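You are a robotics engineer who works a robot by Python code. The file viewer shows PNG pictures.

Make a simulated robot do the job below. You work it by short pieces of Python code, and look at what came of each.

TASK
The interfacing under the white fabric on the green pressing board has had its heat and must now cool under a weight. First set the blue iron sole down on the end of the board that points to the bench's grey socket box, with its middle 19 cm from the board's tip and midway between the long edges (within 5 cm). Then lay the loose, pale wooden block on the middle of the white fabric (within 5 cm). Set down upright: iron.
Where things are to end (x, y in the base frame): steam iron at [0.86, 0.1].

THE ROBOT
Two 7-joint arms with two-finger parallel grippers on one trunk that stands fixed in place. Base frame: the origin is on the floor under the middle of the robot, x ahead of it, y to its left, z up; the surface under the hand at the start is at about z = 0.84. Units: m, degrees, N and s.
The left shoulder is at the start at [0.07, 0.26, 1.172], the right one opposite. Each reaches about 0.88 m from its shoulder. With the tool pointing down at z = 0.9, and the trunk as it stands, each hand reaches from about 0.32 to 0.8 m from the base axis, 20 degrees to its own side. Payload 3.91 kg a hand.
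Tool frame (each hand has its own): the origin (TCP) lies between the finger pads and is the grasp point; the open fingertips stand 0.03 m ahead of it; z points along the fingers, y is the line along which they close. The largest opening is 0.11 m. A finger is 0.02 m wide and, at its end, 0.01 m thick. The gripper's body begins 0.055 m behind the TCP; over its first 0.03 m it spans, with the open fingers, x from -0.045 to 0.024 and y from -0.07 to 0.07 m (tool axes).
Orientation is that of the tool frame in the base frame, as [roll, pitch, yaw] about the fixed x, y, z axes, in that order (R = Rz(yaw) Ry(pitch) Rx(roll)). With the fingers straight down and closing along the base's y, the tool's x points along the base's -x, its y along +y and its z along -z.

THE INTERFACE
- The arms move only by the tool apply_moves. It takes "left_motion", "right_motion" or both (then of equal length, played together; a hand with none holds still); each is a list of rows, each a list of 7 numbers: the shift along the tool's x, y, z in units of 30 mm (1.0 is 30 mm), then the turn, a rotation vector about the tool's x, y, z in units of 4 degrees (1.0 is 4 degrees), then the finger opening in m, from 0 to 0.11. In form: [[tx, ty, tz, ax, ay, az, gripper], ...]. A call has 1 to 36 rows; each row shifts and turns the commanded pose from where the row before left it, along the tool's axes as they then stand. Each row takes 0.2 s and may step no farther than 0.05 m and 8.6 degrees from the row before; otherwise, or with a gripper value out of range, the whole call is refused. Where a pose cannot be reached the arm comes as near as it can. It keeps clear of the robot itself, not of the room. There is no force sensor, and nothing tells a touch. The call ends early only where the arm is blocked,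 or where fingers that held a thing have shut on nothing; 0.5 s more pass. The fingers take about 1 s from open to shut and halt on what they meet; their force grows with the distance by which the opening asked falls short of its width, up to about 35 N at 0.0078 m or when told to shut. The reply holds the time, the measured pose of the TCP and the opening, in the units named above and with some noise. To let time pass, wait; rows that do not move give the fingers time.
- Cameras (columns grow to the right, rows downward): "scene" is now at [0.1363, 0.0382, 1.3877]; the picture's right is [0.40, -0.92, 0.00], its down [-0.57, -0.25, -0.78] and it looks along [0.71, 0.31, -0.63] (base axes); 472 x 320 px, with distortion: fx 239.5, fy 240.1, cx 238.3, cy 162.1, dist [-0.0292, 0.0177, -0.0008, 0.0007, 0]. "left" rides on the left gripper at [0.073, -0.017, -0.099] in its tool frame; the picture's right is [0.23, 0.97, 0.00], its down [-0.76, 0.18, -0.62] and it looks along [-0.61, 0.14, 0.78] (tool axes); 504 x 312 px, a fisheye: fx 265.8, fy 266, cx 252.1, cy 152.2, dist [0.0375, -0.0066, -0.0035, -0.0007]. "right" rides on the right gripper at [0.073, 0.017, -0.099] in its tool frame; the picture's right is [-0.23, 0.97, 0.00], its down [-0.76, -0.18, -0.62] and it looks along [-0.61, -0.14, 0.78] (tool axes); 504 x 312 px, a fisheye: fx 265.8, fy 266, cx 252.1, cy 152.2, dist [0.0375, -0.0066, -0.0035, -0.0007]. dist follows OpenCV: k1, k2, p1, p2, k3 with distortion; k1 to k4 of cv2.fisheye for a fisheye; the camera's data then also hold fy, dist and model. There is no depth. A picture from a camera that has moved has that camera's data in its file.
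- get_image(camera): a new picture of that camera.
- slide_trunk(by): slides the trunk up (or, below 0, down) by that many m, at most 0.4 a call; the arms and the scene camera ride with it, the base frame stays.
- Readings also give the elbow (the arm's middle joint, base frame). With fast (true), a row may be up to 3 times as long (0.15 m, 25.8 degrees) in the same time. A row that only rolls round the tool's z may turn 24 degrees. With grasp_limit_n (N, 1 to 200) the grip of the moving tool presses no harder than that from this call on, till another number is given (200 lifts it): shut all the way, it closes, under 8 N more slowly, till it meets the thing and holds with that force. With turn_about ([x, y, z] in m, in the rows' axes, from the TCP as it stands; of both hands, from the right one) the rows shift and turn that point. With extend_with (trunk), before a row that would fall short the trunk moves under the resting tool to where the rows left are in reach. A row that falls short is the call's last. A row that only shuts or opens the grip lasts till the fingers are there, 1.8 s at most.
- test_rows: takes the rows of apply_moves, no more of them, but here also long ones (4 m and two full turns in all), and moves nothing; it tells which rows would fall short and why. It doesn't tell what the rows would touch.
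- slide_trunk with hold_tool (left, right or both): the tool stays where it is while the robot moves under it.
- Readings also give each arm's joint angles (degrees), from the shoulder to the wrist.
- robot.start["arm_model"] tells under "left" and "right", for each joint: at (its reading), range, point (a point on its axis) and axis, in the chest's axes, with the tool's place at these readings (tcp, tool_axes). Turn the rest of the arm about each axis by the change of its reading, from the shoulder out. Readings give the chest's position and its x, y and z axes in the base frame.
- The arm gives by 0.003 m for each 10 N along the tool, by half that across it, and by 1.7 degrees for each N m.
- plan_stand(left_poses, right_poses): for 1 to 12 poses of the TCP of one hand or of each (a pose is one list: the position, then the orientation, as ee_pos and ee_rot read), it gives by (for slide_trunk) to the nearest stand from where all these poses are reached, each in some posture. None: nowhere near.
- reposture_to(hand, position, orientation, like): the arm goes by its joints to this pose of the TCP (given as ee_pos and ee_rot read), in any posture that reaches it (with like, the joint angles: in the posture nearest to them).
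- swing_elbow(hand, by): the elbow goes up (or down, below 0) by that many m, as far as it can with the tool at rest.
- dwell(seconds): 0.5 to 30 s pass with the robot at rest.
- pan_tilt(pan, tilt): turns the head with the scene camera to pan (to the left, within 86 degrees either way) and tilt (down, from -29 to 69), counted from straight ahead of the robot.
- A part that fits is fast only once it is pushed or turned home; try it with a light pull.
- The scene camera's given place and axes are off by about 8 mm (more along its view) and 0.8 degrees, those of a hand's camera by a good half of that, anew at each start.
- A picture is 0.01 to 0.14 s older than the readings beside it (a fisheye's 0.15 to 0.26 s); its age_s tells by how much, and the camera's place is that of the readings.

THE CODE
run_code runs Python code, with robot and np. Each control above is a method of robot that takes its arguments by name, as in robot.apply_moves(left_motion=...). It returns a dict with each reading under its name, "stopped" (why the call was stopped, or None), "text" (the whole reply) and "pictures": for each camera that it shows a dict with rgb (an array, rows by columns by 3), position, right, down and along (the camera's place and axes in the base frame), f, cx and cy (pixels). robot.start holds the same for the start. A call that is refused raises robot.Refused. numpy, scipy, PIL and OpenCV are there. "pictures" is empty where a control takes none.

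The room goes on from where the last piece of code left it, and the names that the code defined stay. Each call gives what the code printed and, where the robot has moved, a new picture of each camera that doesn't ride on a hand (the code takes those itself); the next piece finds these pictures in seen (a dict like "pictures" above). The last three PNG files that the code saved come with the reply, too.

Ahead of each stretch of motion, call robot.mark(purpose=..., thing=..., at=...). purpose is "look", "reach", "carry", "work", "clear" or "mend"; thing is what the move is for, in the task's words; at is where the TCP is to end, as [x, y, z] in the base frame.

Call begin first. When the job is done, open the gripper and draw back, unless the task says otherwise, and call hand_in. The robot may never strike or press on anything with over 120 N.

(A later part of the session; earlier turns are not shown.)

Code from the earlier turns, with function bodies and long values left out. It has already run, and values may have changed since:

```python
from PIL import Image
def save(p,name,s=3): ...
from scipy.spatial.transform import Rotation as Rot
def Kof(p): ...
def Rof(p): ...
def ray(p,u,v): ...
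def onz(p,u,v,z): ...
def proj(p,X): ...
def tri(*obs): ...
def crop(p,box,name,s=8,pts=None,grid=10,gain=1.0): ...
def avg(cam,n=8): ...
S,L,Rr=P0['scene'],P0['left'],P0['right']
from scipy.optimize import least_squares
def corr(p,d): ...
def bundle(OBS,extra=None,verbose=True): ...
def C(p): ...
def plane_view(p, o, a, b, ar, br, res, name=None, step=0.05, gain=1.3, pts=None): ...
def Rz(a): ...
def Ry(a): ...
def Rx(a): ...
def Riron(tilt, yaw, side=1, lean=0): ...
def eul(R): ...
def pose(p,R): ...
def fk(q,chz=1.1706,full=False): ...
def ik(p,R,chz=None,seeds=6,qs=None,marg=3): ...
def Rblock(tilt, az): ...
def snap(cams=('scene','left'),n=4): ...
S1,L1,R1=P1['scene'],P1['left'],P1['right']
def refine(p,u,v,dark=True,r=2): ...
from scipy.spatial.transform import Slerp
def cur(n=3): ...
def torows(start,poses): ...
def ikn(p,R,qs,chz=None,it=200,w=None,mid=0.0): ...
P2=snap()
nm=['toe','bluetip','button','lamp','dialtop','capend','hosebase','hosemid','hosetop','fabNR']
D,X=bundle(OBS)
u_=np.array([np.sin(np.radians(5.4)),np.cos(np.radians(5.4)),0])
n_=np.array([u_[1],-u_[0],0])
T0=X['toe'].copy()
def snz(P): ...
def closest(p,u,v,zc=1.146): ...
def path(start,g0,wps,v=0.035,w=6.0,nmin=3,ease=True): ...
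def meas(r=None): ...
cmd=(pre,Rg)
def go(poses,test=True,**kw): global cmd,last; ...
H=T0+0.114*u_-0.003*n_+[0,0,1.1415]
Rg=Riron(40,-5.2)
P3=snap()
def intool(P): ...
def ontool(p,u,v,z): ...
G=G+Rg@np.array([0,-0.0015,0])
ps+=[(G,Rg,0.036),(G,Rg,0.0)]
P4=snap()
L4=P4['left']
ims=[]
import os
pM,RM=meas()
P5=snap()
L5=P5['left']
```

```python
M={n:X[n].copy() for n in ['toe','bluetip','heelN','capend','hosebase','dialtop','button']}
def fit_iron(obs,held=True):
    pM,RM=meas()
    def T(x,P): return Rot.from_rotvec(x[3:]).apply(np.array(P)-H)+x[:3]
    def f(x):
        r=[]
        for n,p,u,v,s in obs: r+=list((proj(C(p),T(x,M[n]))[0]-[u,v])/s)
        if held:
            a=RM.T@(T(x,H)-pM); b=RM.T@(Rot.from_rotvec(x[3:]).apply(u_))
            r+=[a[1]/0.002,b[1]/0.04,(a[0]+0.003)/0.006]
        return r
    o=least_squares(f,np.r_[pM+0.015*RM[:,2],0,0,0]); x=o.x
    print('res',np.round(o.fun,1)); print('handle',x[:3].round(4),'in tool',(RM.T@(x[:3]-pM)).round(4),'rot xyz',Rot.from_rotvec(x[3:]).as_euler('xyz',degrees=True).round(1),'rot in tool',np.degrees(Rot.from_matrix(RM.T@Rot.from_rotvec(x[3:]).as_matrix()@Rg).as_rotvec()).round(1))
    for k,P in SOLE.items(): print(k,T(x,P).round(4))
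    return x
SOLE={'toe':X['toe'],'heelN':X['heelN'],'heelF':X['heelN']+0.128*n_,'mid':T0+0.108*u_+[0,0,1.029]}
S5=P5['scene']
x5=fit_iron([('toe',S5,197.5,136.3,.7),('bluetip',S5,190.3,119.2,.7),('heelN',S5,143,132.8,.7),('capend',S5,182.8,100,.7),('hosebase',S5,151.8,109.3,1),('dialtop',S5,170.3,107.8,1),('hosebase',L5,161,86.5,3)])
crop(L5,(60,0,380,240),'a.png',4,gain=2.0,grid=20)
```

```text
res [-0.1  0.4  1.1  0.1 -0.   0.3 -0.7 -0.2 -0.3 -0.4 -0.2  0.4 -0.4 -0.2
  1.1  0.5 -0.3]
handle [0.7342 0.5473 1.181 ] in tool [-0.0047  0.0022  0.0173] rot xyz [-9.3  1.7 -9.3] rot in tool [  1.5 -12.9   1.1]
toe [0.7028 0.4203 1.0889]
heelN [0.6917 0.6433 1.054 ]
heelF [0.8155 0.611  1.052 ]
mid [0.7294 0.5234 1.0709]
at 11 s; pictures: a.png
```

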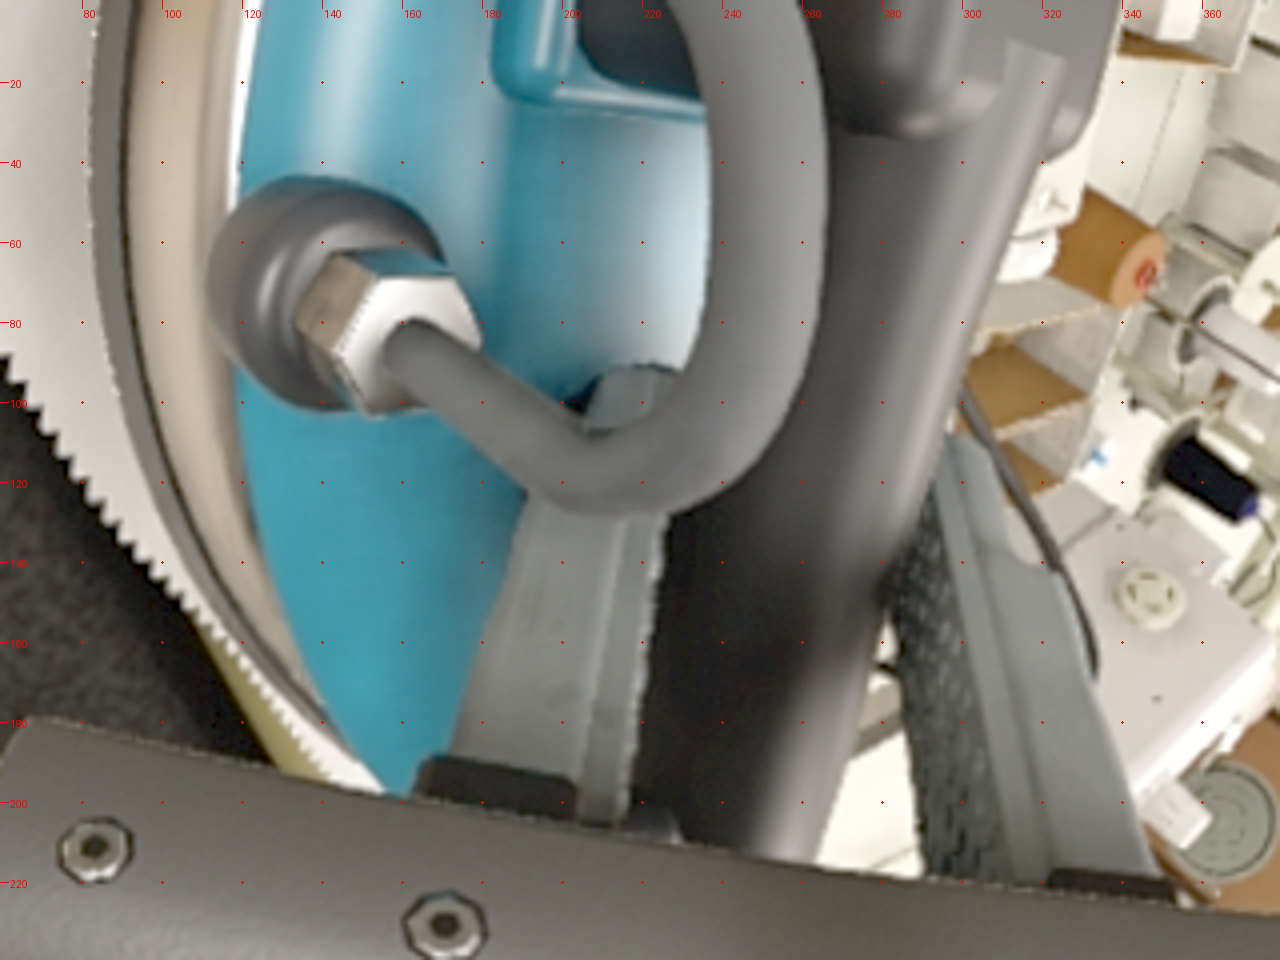

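```python
Rp=Riron(40,10); ub=Rz(10)@[0,1,0]; nb=Rz(10)@[1,0,0]
F=np.array([0.843,0.105,1.147])
hov=F-0.012*nb+0.018*ub; hov[2]=1.187
print(robot.test_rows(left_motion=torows(cmd,[(hov,Rp,0),(F,Rp,0),(F-[0,0,.005],Rp,0)]))['text'])
mid=(cmd[0]+hov)/2; mid[2]=1.203
ps=path(cmd,0,[(mid,Riron(40,3),0.0),(hov,Rp,0.0)],v=0.028)
go(ps)
P6=snap(); L6=P6['left']; S6=P6['scene']
Image.fromarray(np.vstack([L5['rgb'],L6['rgb']])).resize((1008,1248),Image.BICUBIC).save('a.png')
crop(S6,(200,70,380,200),'b.png',8,gain=1.6)
```

```text
every row is in reach
22 rows; stopped None pos [0.8278 0.1208 1.1876] err mm [-0.3  0.2  0.6] rot err [ 0.18  0.13 -0.3 ] gap 0.0306 q [95.8, -6.1, -65.3, 15.0, -60.1, -38.4, 12.3] chest 1.3006
at 17 s; pictures: scene, a.png, b.png
```

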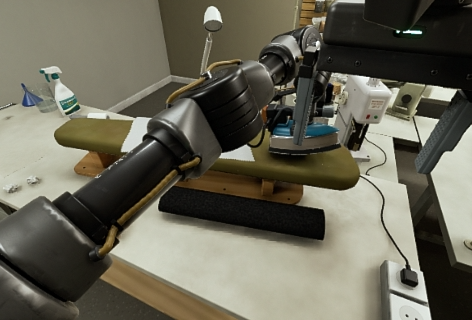

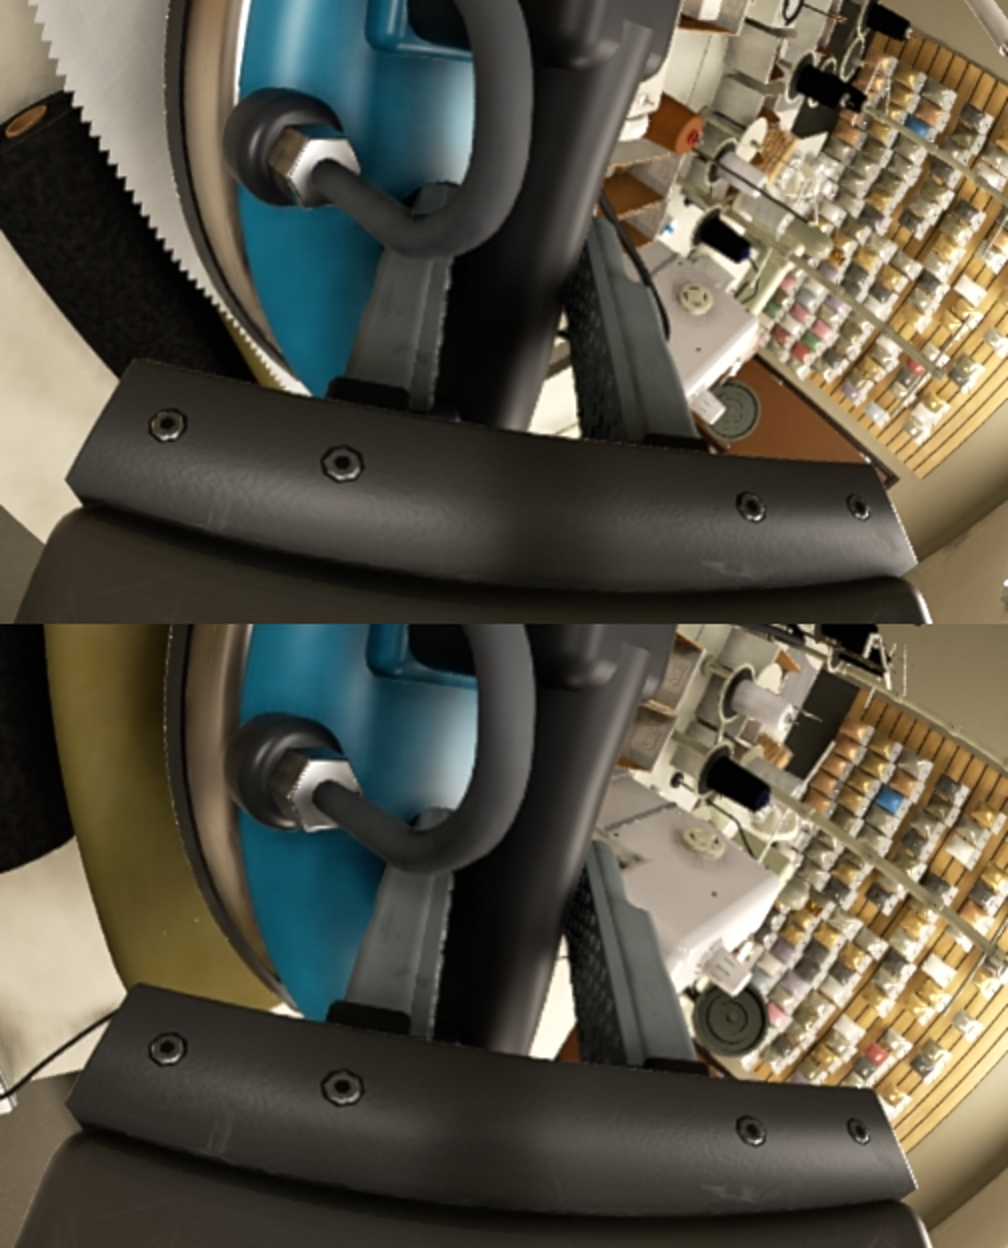

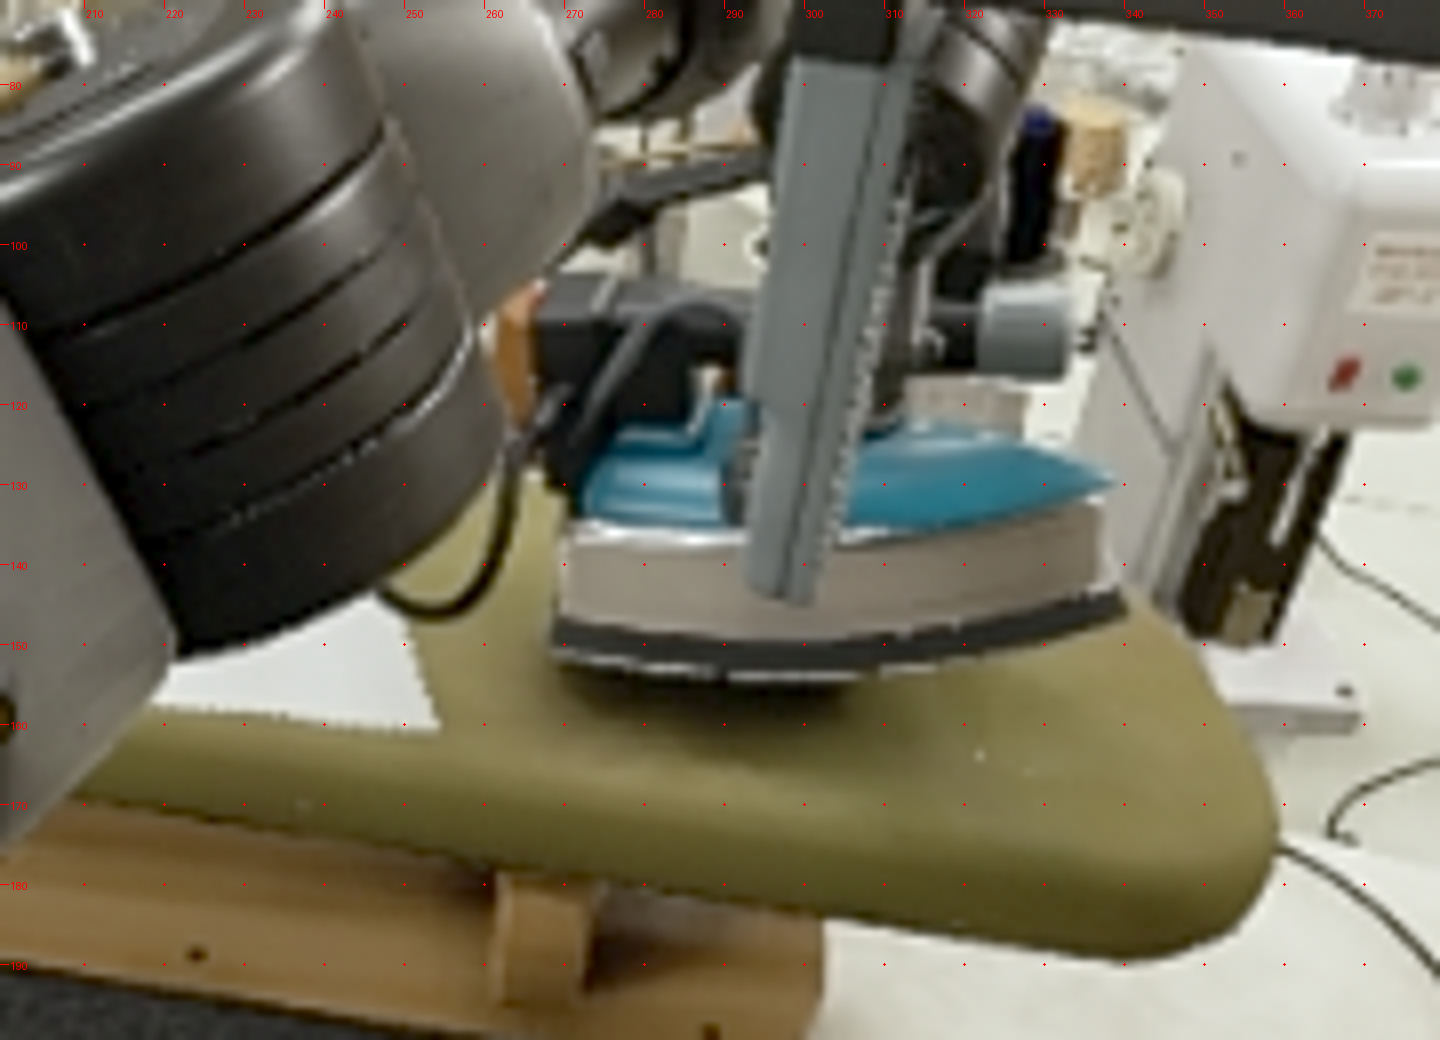

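```python
x6=fit_iron([('toe',S6,340.8,146,.7),('bluetip',S6,339.3,129.6,.7),('heelN',S6,268.3,151.5,.7),('hosebase',L6,161.5,86.5,3)])
w1=hov.copy(); w1[2]=1.167
ps=path(cmd,0,[(w1,Rp,0.0),(F-[0,0,0.001],Rp,0.0)],v=0.008)
go(ps)
P7=snap(); L7=P7['left']; S7=P7['scene']
Image.fromarray(np.vstack([L4['rgb'],L7['rgb']])).resize((1008,1248),Image.BICUBIC).save('a.png')
crop(S7,(200,70,380,200),'b.png',8,gain=1.6)
```

```text
res [ 0.1  0.3 -0.5 -0.4  0.3 -0.  -0.1  0.  -0.   0.3 -0.5]
handle [0.8415 0.1169 1.1722] in tool [-0.0062 -0.      0.0201] rot xyz [-9.8  2.3  5.3] rot in tool [  2.2 -13.7   0.7]
toe [ 0.8423 -0.0148  1.0815]
heelN [0.7749 0.1978 1.045 ]
heelF [0.9028 0.1978 1.0418]
mid [0.8418 0.0915 1.0624]
9 rows; stopped None pos [0.8408 0.1064 1.1534] err mm [-2.2  1.4  7.4] rot err [ 0.74 -0.17 -0.1 ] gap 0.0306 q [90.6, -9.6, -49.6, 8.5, -41.9, -48.6, -9.8] chest 1.3036
at 20 s; pictures: scene, a.png, b.png
```

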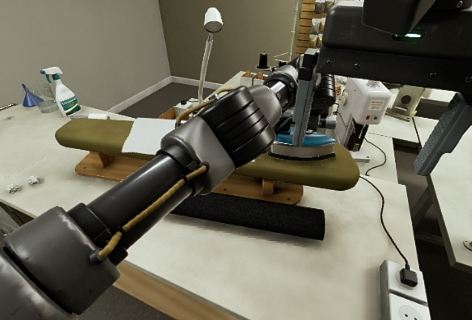

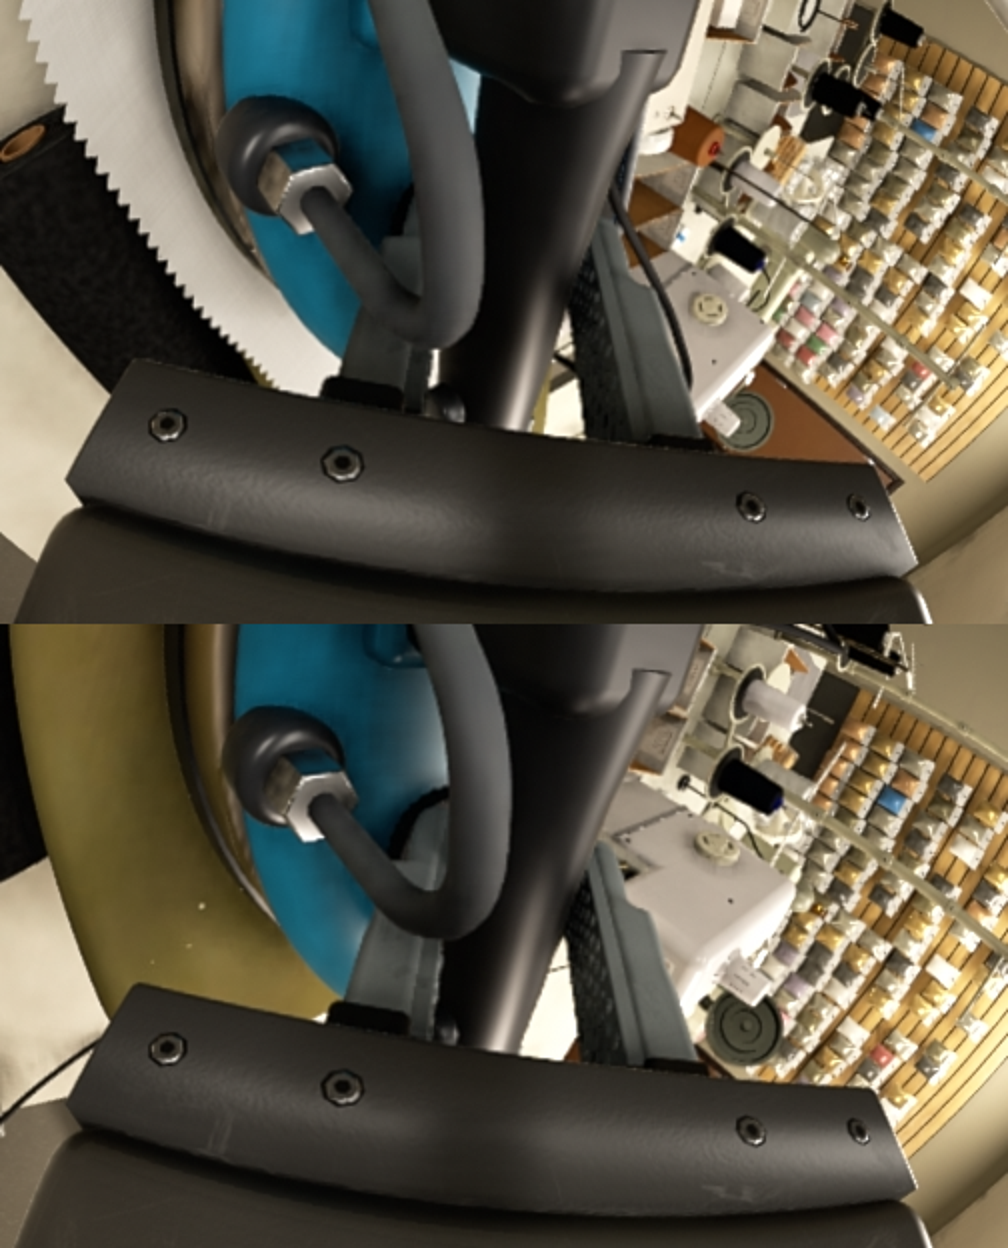

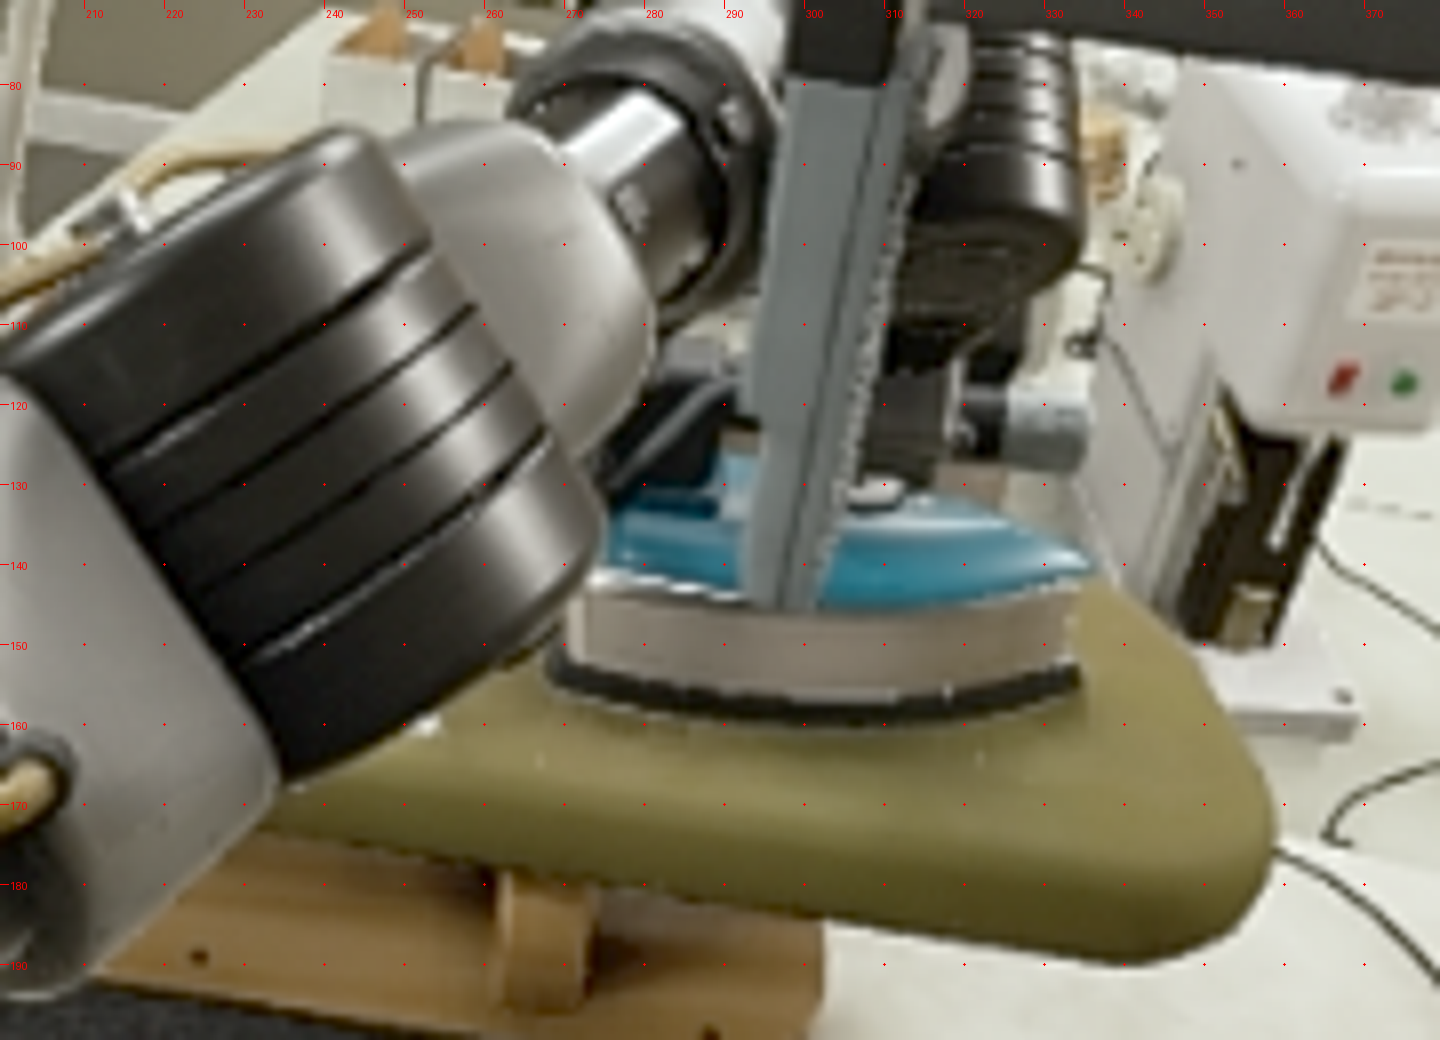

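```python
x7=fit_iron([('toe',S7,334.7,155.6,.7),('bluetip',S7,336.3,140,.7),('heelN',S7,267.8,155,.7),('hosebase',L7,159.5,90,2),('button',S7,320,123.5,1),('button',L7,218,204,4)])
print(tri((C(L7),100.7,141),(C(S7),321.8,164.2)),X['speck4'])
```

```text
res [ 0.  -0.4 -0.1  0.3 -0.   0.5  0.2  0.3 -1.1  0.2 -0.3  0.1  0.4  0.9
 -0. ]
handle [0.8518 0.1053 1.1419] in tool [-0.0031  0.0007  0.0157] rot xyz [ 0.4  1.3 12.1] rot in tool [ 1.6 -2.3  2. ]
toe [ 0.8655 -0.0074  1.0292]
heelN [0.7741 0.1993 1.031 ]
heelF [0.9012 0.2143 1.028 ]
mid [0.8528 0.0999 1.0293]
(array([0.8069, 0.0258, 1.0246]), [0.0005, 0.0005]) [0.81053106 0.02606753 1.02192189]
at 20 s; pictures: none, as the robot has not moved
```

```python
ims=[]
for z in (0.865,0.875,0.885):
    ims.append(np.hstack([np.array(plane_view(C(p),(0,0,z),(0,1,0),(1,0,0),(0.76,0.53),(0.62,0.34),0.0007)) for p in (L,L1,S,S1)]))
Image.fromarray(np.vstack(ims)).save('a.png')
ims=[np.array(plane_view(C(p),(0,0,1.028),(0,1,0),(1,0,0),(0.9,-0.15),(1.02,0.55),0.001)) for p in (S5,L1,S1)]
Image.fromarray(np.vstack(ims)).save('b.png')
```

```text
at 20 s; pictures: a.png, b.png
```

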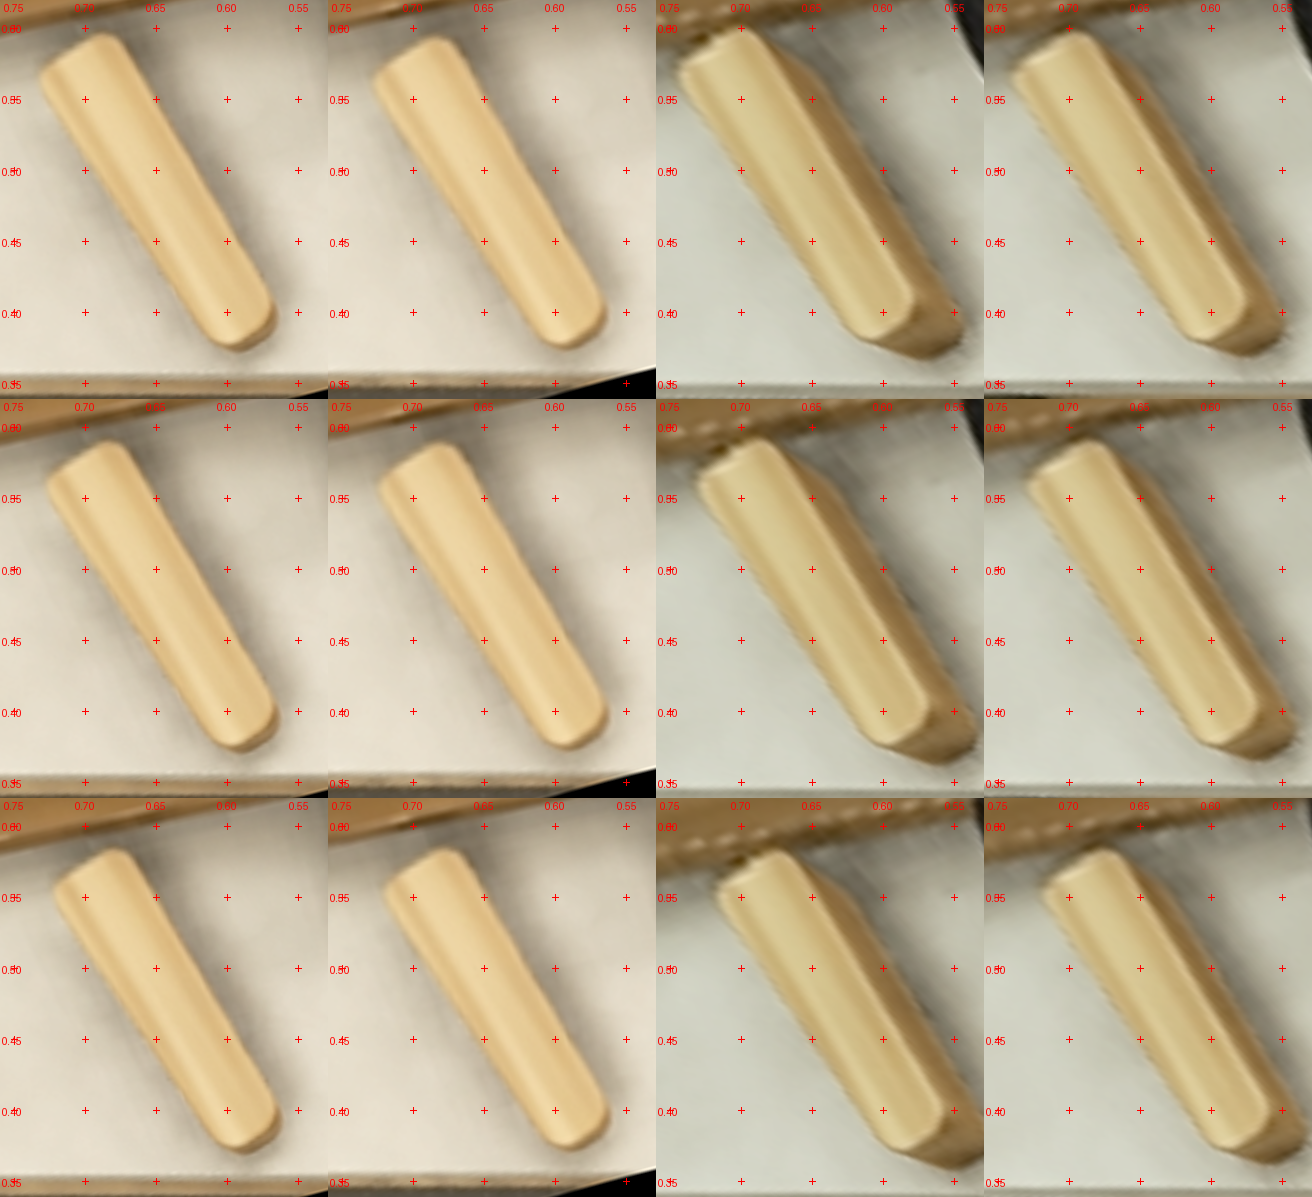

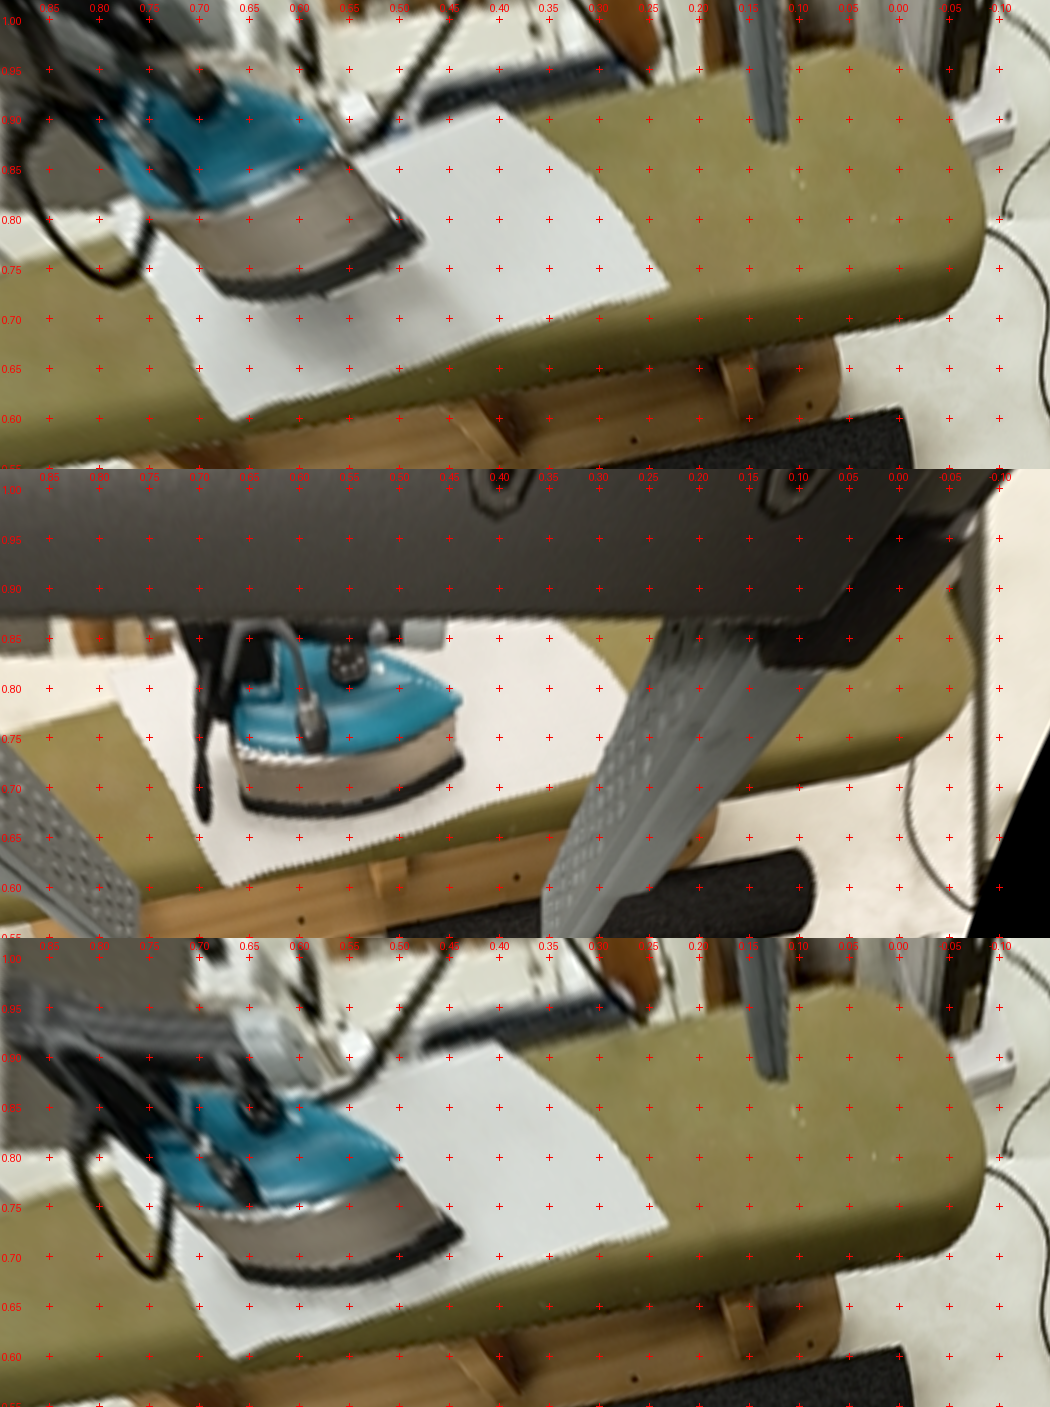

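```python
B=np.array([0.480,0.647,0.876]); dirv=lambda a:np.array([np.cos(np.radians(a)),np.sin(np.radians(a)),0])
rel=np.array([0.841,0.106,1.153])
for tilt in (25,30,35):
  for az in (55,62,68,75):
    Rb=Rblock(tilt,30); GB=B-0.01*dirv(30)+[0,0,0.002]; Rq=Rblock(tilt,az); PB=np.array([0.76,0.512,1.066])-0.01*dirv(az)
    Rm=Slerp([0,1],Rot.from_matrix([Rp,Rb]))(0.55).as_matrix()
    w=[(rel-0.10*Rp[:,2],Rp,.05),(np.array([0.58,0.38,1.18]),Rm,.09),(GB-0.09*Rb[:,2],Rb,.09),(GB,Rb,.09),(GB+[-0.03,-0.02,0.22],Rb,.09),(PB+[0,0,.04],Rq,.09),(PB,Rq,.09),(PB-0.1*Rq[:,2],Rq,.09)]
    print(tilt,az,robot.test_rows(left_motion=torows(cmd,w))['text'])
```

```text
25 55 left hand would fall short: row 6, 7 (row 6: joint 3 at its end (1 is at the shoulder); short by 0.011 m and 1.0 degrees; another posture of the arm reaches the last pose; with extend_with the robot looks for a place from which the rows are in reach)
25 62 left hand would fall short: row 6, 7, 8 (row 6: joint 3 at its end (1 is at the shoulder); short by 0.023 m and 2.0 degrees; another posture of the arm reaches the last pose; with extend_with the robot looks for a place from which the rows are in reach)
25 68 left hand would fall short: row 6, 7, 8 (row 6: joint 3 at its end (1 is at the shoulder); short by 0.032 m and 4.0 degrees; another posture of the arm reaches the last pose; with extend_with the robot looks for a place from which the rows are in reach)
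25 75 left hand would fall short: row 6, 7, 8 (row 6: joint 3 at its end (1 is at the shoulder); short by 0.044 m and 6.0 degrees; another posture of the arm reaches the last pose; with extend_with the robot looks for a place from which the rows are in reach)
30 55 every row is in reach
30 62 left hand would fall short: row 6, 7 (row 6: joint 3 at its end (1 is at the shoulder); short by 0.009 m and 1.0 degrees; another posture of the arm reaches the last pose; with extend_with the robot looks for a place from which the rows are in reach)
30 68 left hand would fall short: row 6, 7, 8 (row 6: joint 3 at its end (1 is at the shoulder); short by 0.021 m and 2.0 degrees; another posture of the arm reaches the last pose; with extend_with the robot looks for a place from which the rows are in reach)
30 75 left hand would fall short: row 6, 7, 8 (row 6: joint 3, 7 at its end (1 is at the shoulder); short by 0.034 m and 5.0 degrees; another posture of the arm reaches the last pose; with extend_with the robot looks for a place from which the rows are in reach)
35 55 every row is in reach
35 62 every row is in reach
35 68 left hand would fall short: row 6, 7 (row 6: joint 3, 7 at its end (1 is at the shoulder); short by 0.013 m and 1.0 degrees; another posture of the arm reaches the last pose; with extend_with the robot looks for a place from which the rows are in reach)
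35 75 left hand would fall short: row 6 (row 6: the arm can't take that pose from this posture; short by 0.033 m and 4.0 degrees; another posture of the arm reaches the last pose; with extend_with the robot looks for a place from which the rows are in reach)
at 20 s; pictures: scene
```

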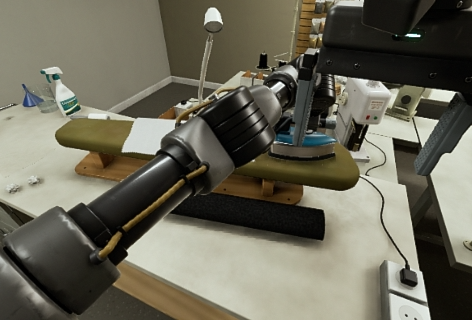

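```python
rel=np.array([0.841,0.106,1.1525])
back=rel-0.10*Rp[:,2]+0.004*Rp[:,1]
robot.mark(purpose="clear",thing="blue iron",at=[float(v) for v in back])
rel2=rel+0.001*Rp[:,1]
ps=[(rel,Rp,0.0),(rel2,Rp,0.042),(rel2,Rp,0.042),(rel2,Rp,0.042)]
ps+=path((rel2,Rp),0.042,[(rel-0.03*Rp[:,2]+0.002*Rp[:,1],Rp,0.046),(back,Rp,0.06)],v=0.018)
go(ps)
P8=snap(); L8=P8['left']; S8=P8['scene']
crop(L8,(0,0,504,312),'a.png',3,gain=1.5,grid=20)
crop(S8,(200,70,380,200),'b.png',8,gain=1.6)
```

```text
12 rows; stopped None pos [0.7805 0.0958 1.2301] err mm [-0.2  0.4 -1.6] rot err [-0.06 -0.21  0.  ] gap 0.059 q [90.3, -2.6, -40.5, 36.9, -76.1, -66.1, 21.2] chest 1.302
at 23 s; pictures: scene, a.png, b.png
```

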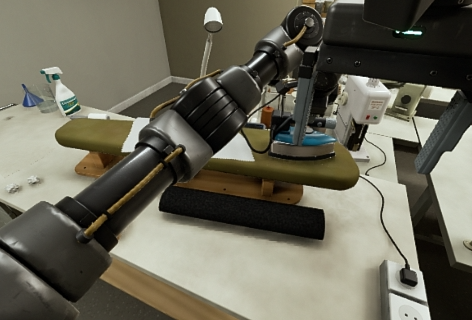

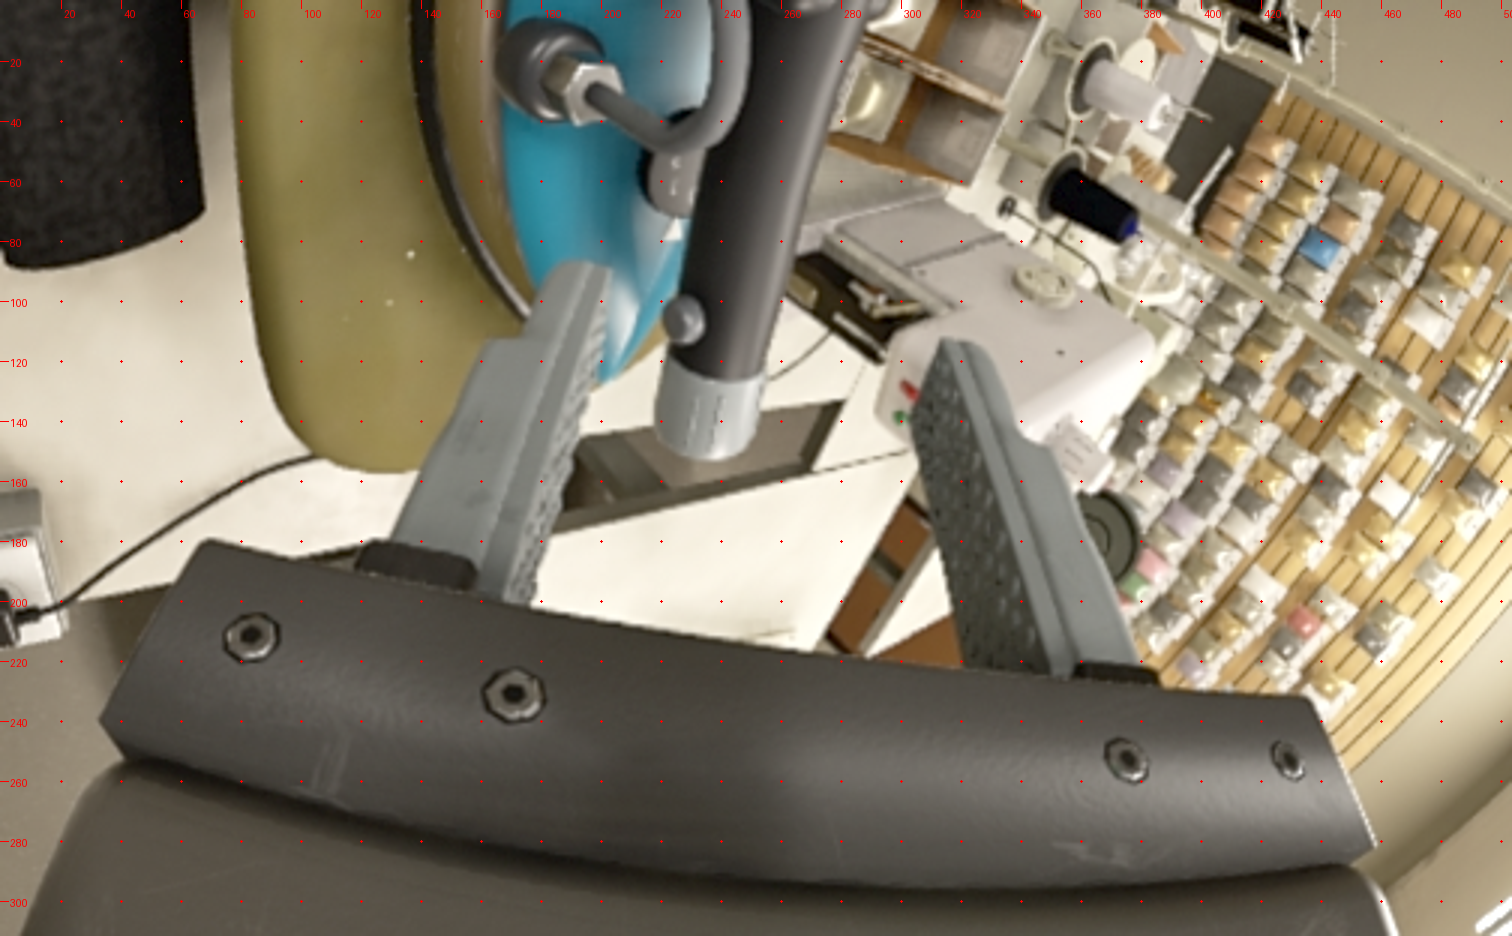

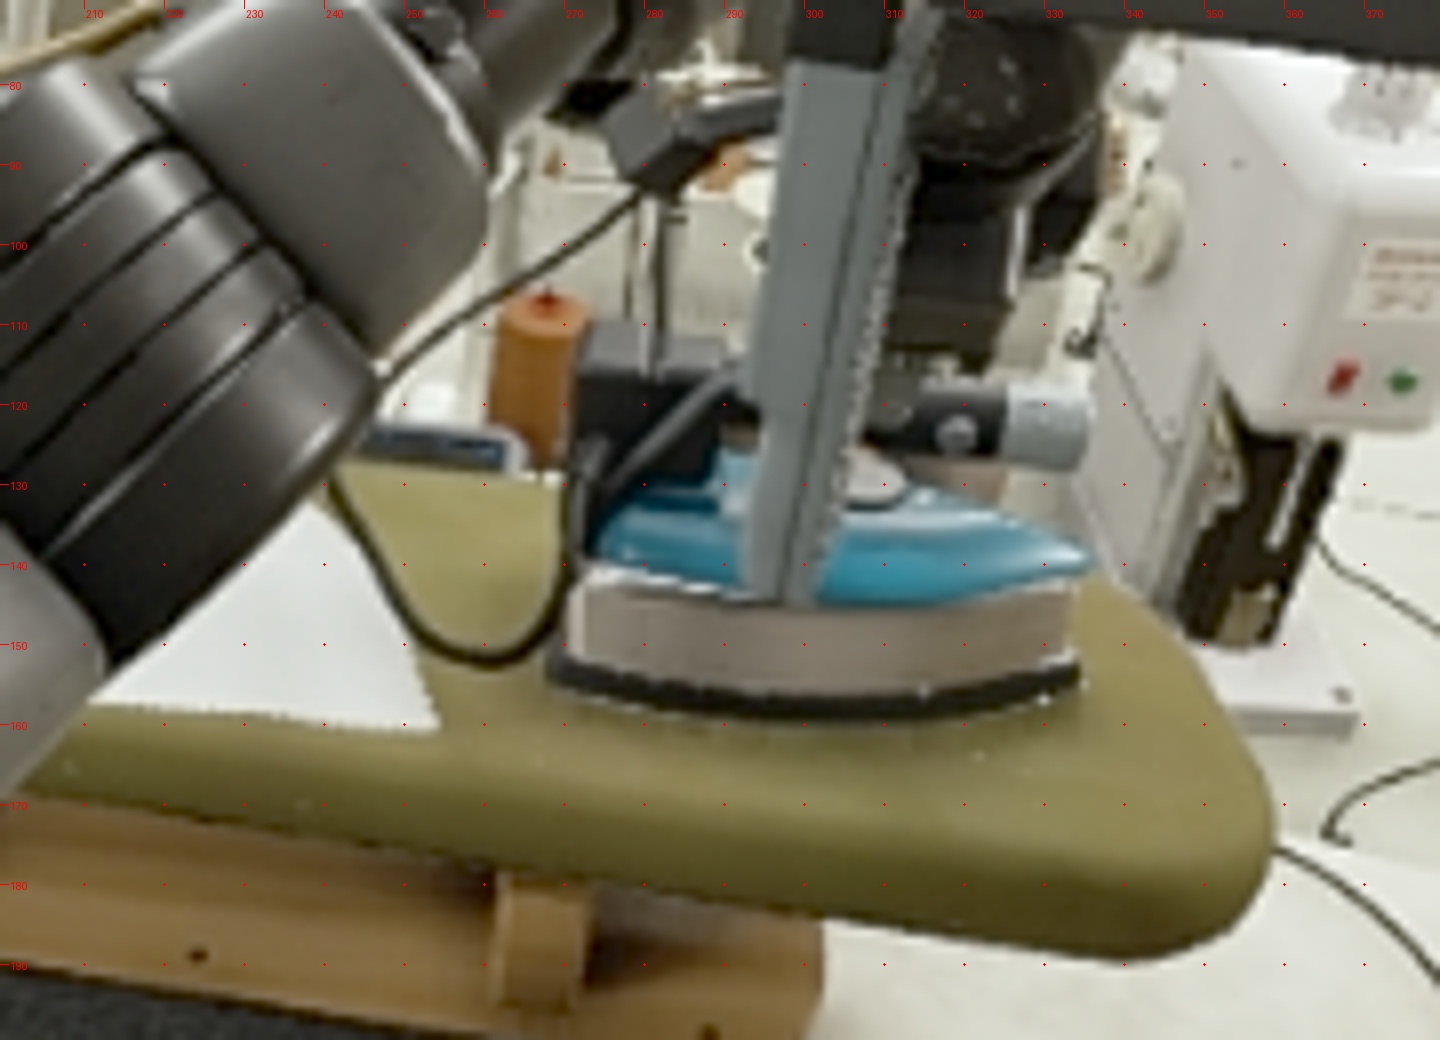

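```python
for tilt in (30,35):
  for az in (55,62,68,75):
    Rb=Rblock(tilt,30); GB=B-0.01*dirv(30)+[0,0,0.002]; Rq=Rblock(tilt,az); PB=np.array([0.76,0.512,1.066])-0.01*dirv(az)
    sl=Slerp([0,1],Rot.from_matrix([Rp,Rb]))
    w=[(np.array([0.73,0.115,1.245]),sl(0.06).as_matrix(),.062),(np.array([0.56,0.38,1.17]),sl(0.55).as_matrix(),.085),(GB-0.09*Rb[:,2],Rb,.085),(GB,Rb,.085),(GB+[-0.03,-0.02,0.22],Rb,.09),(PB+[0,0,.04],Rq,.09),(PB,Rq,.09),(PB-0.1*Rq[:,2],Rq,.09)]
    print(tilt,az,robot.test_rows(left_motion=torows(cmd,w))['text'])
```

```text
30 55 every row is in reach
30 62 left hand would fall short: row 6, 7 (row 6: joint 3 at its end (1 is at the shoulder); short by 0.011 m and 1.0 degrees; another posture of the arm reaches the last pose; with extend_with the robot looks for a place from which the rows are in reach)
30 68 left hand would fall short: row 6, 7, 8 (row 6: joint 3 at its end (1 is at the shoulder); short by 0.023 m and 3.0 degrees; another posture of the arm reaches the last pose; with extend_with the robot looks for a place from which the rows are in reach)
30 75 left hand would fall short: row 6, 7, 8 (row 6: joint 3, 7 at its end (1 is at the shoulder); short by 0.036 m and 5.0 degrees; another posture of the arm reaches the last pose; with extend_with the robot looks for a place from which the rows are in reach)
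35 55 every row is in reach
35 62 every row is in reach
35 68 left hand would fall short: row 6, 7 (row 6: joint 3, 7 at its end (1 is at the shoulder); short by 0.014 m and 2.0 degrees; another posture of the arm reaches the last pose; with extend_with the robot looks for a place from which the rows are in reach)
35 75 left hand would fall short: row 6 (row 6: the arm can't take that pose from this posture; short by 0.035 m and 5.0 degrees; another posture of the arm reaches the last pose; with extend_with the robot looks for a place from which the rows are in reach)
at 23 s; pictures: scene
```

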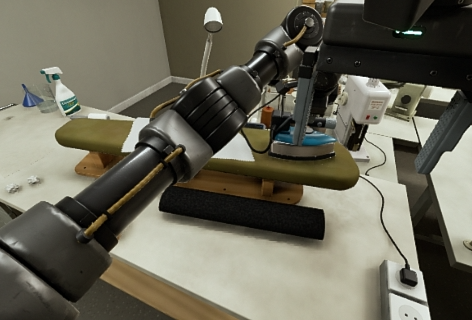

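```python
Rb=Rblock(35,30); GB=B-0.01*dirv(30)+[0,0,0.003]
sl=Slerp([0,1],Rot.from_matrix([Rp,Rb]))
w=[(np.array([0.73,0.115,1.245]),sl(0.06).as_matrix(),.062),(np.array([0.56,0.38,1.17]),sl(0.55).as_matrix(),.088),(GB-0.09*Rb[:,2],Rb,.088)]
robot.mark(purpose="reach",thing="pale wooden block",at=[float(v) for v in GB])
go(path(cmd,0.06,w,v=0.04,w=6.5))
P9=snap(); L9=P9['left']; S9=P9['scene']
crop(C(L9),(0,0,504,312),'a.png',3,gain=1.2,grid=20,pts=[B+a*dirv(30)+b*dirv(120) for a in (-.05,0,.05,.115) for b in (-.028,0,.028)])
save(S9,'b.png')
```

```text
NOT MOVED left hand would fall short: row 3, 4, 5, 6, 7, 8, 9, 10, 11, 12, 13 (row 3: the arm would meet the robot's body; short by 0.015 m and 2.0 degrees; another posture of the arm reaches the last pose; with extend_with the robot looks for a place from which the rows are in reach)
at 23 s; pictures: scene, a.png, b.png
```

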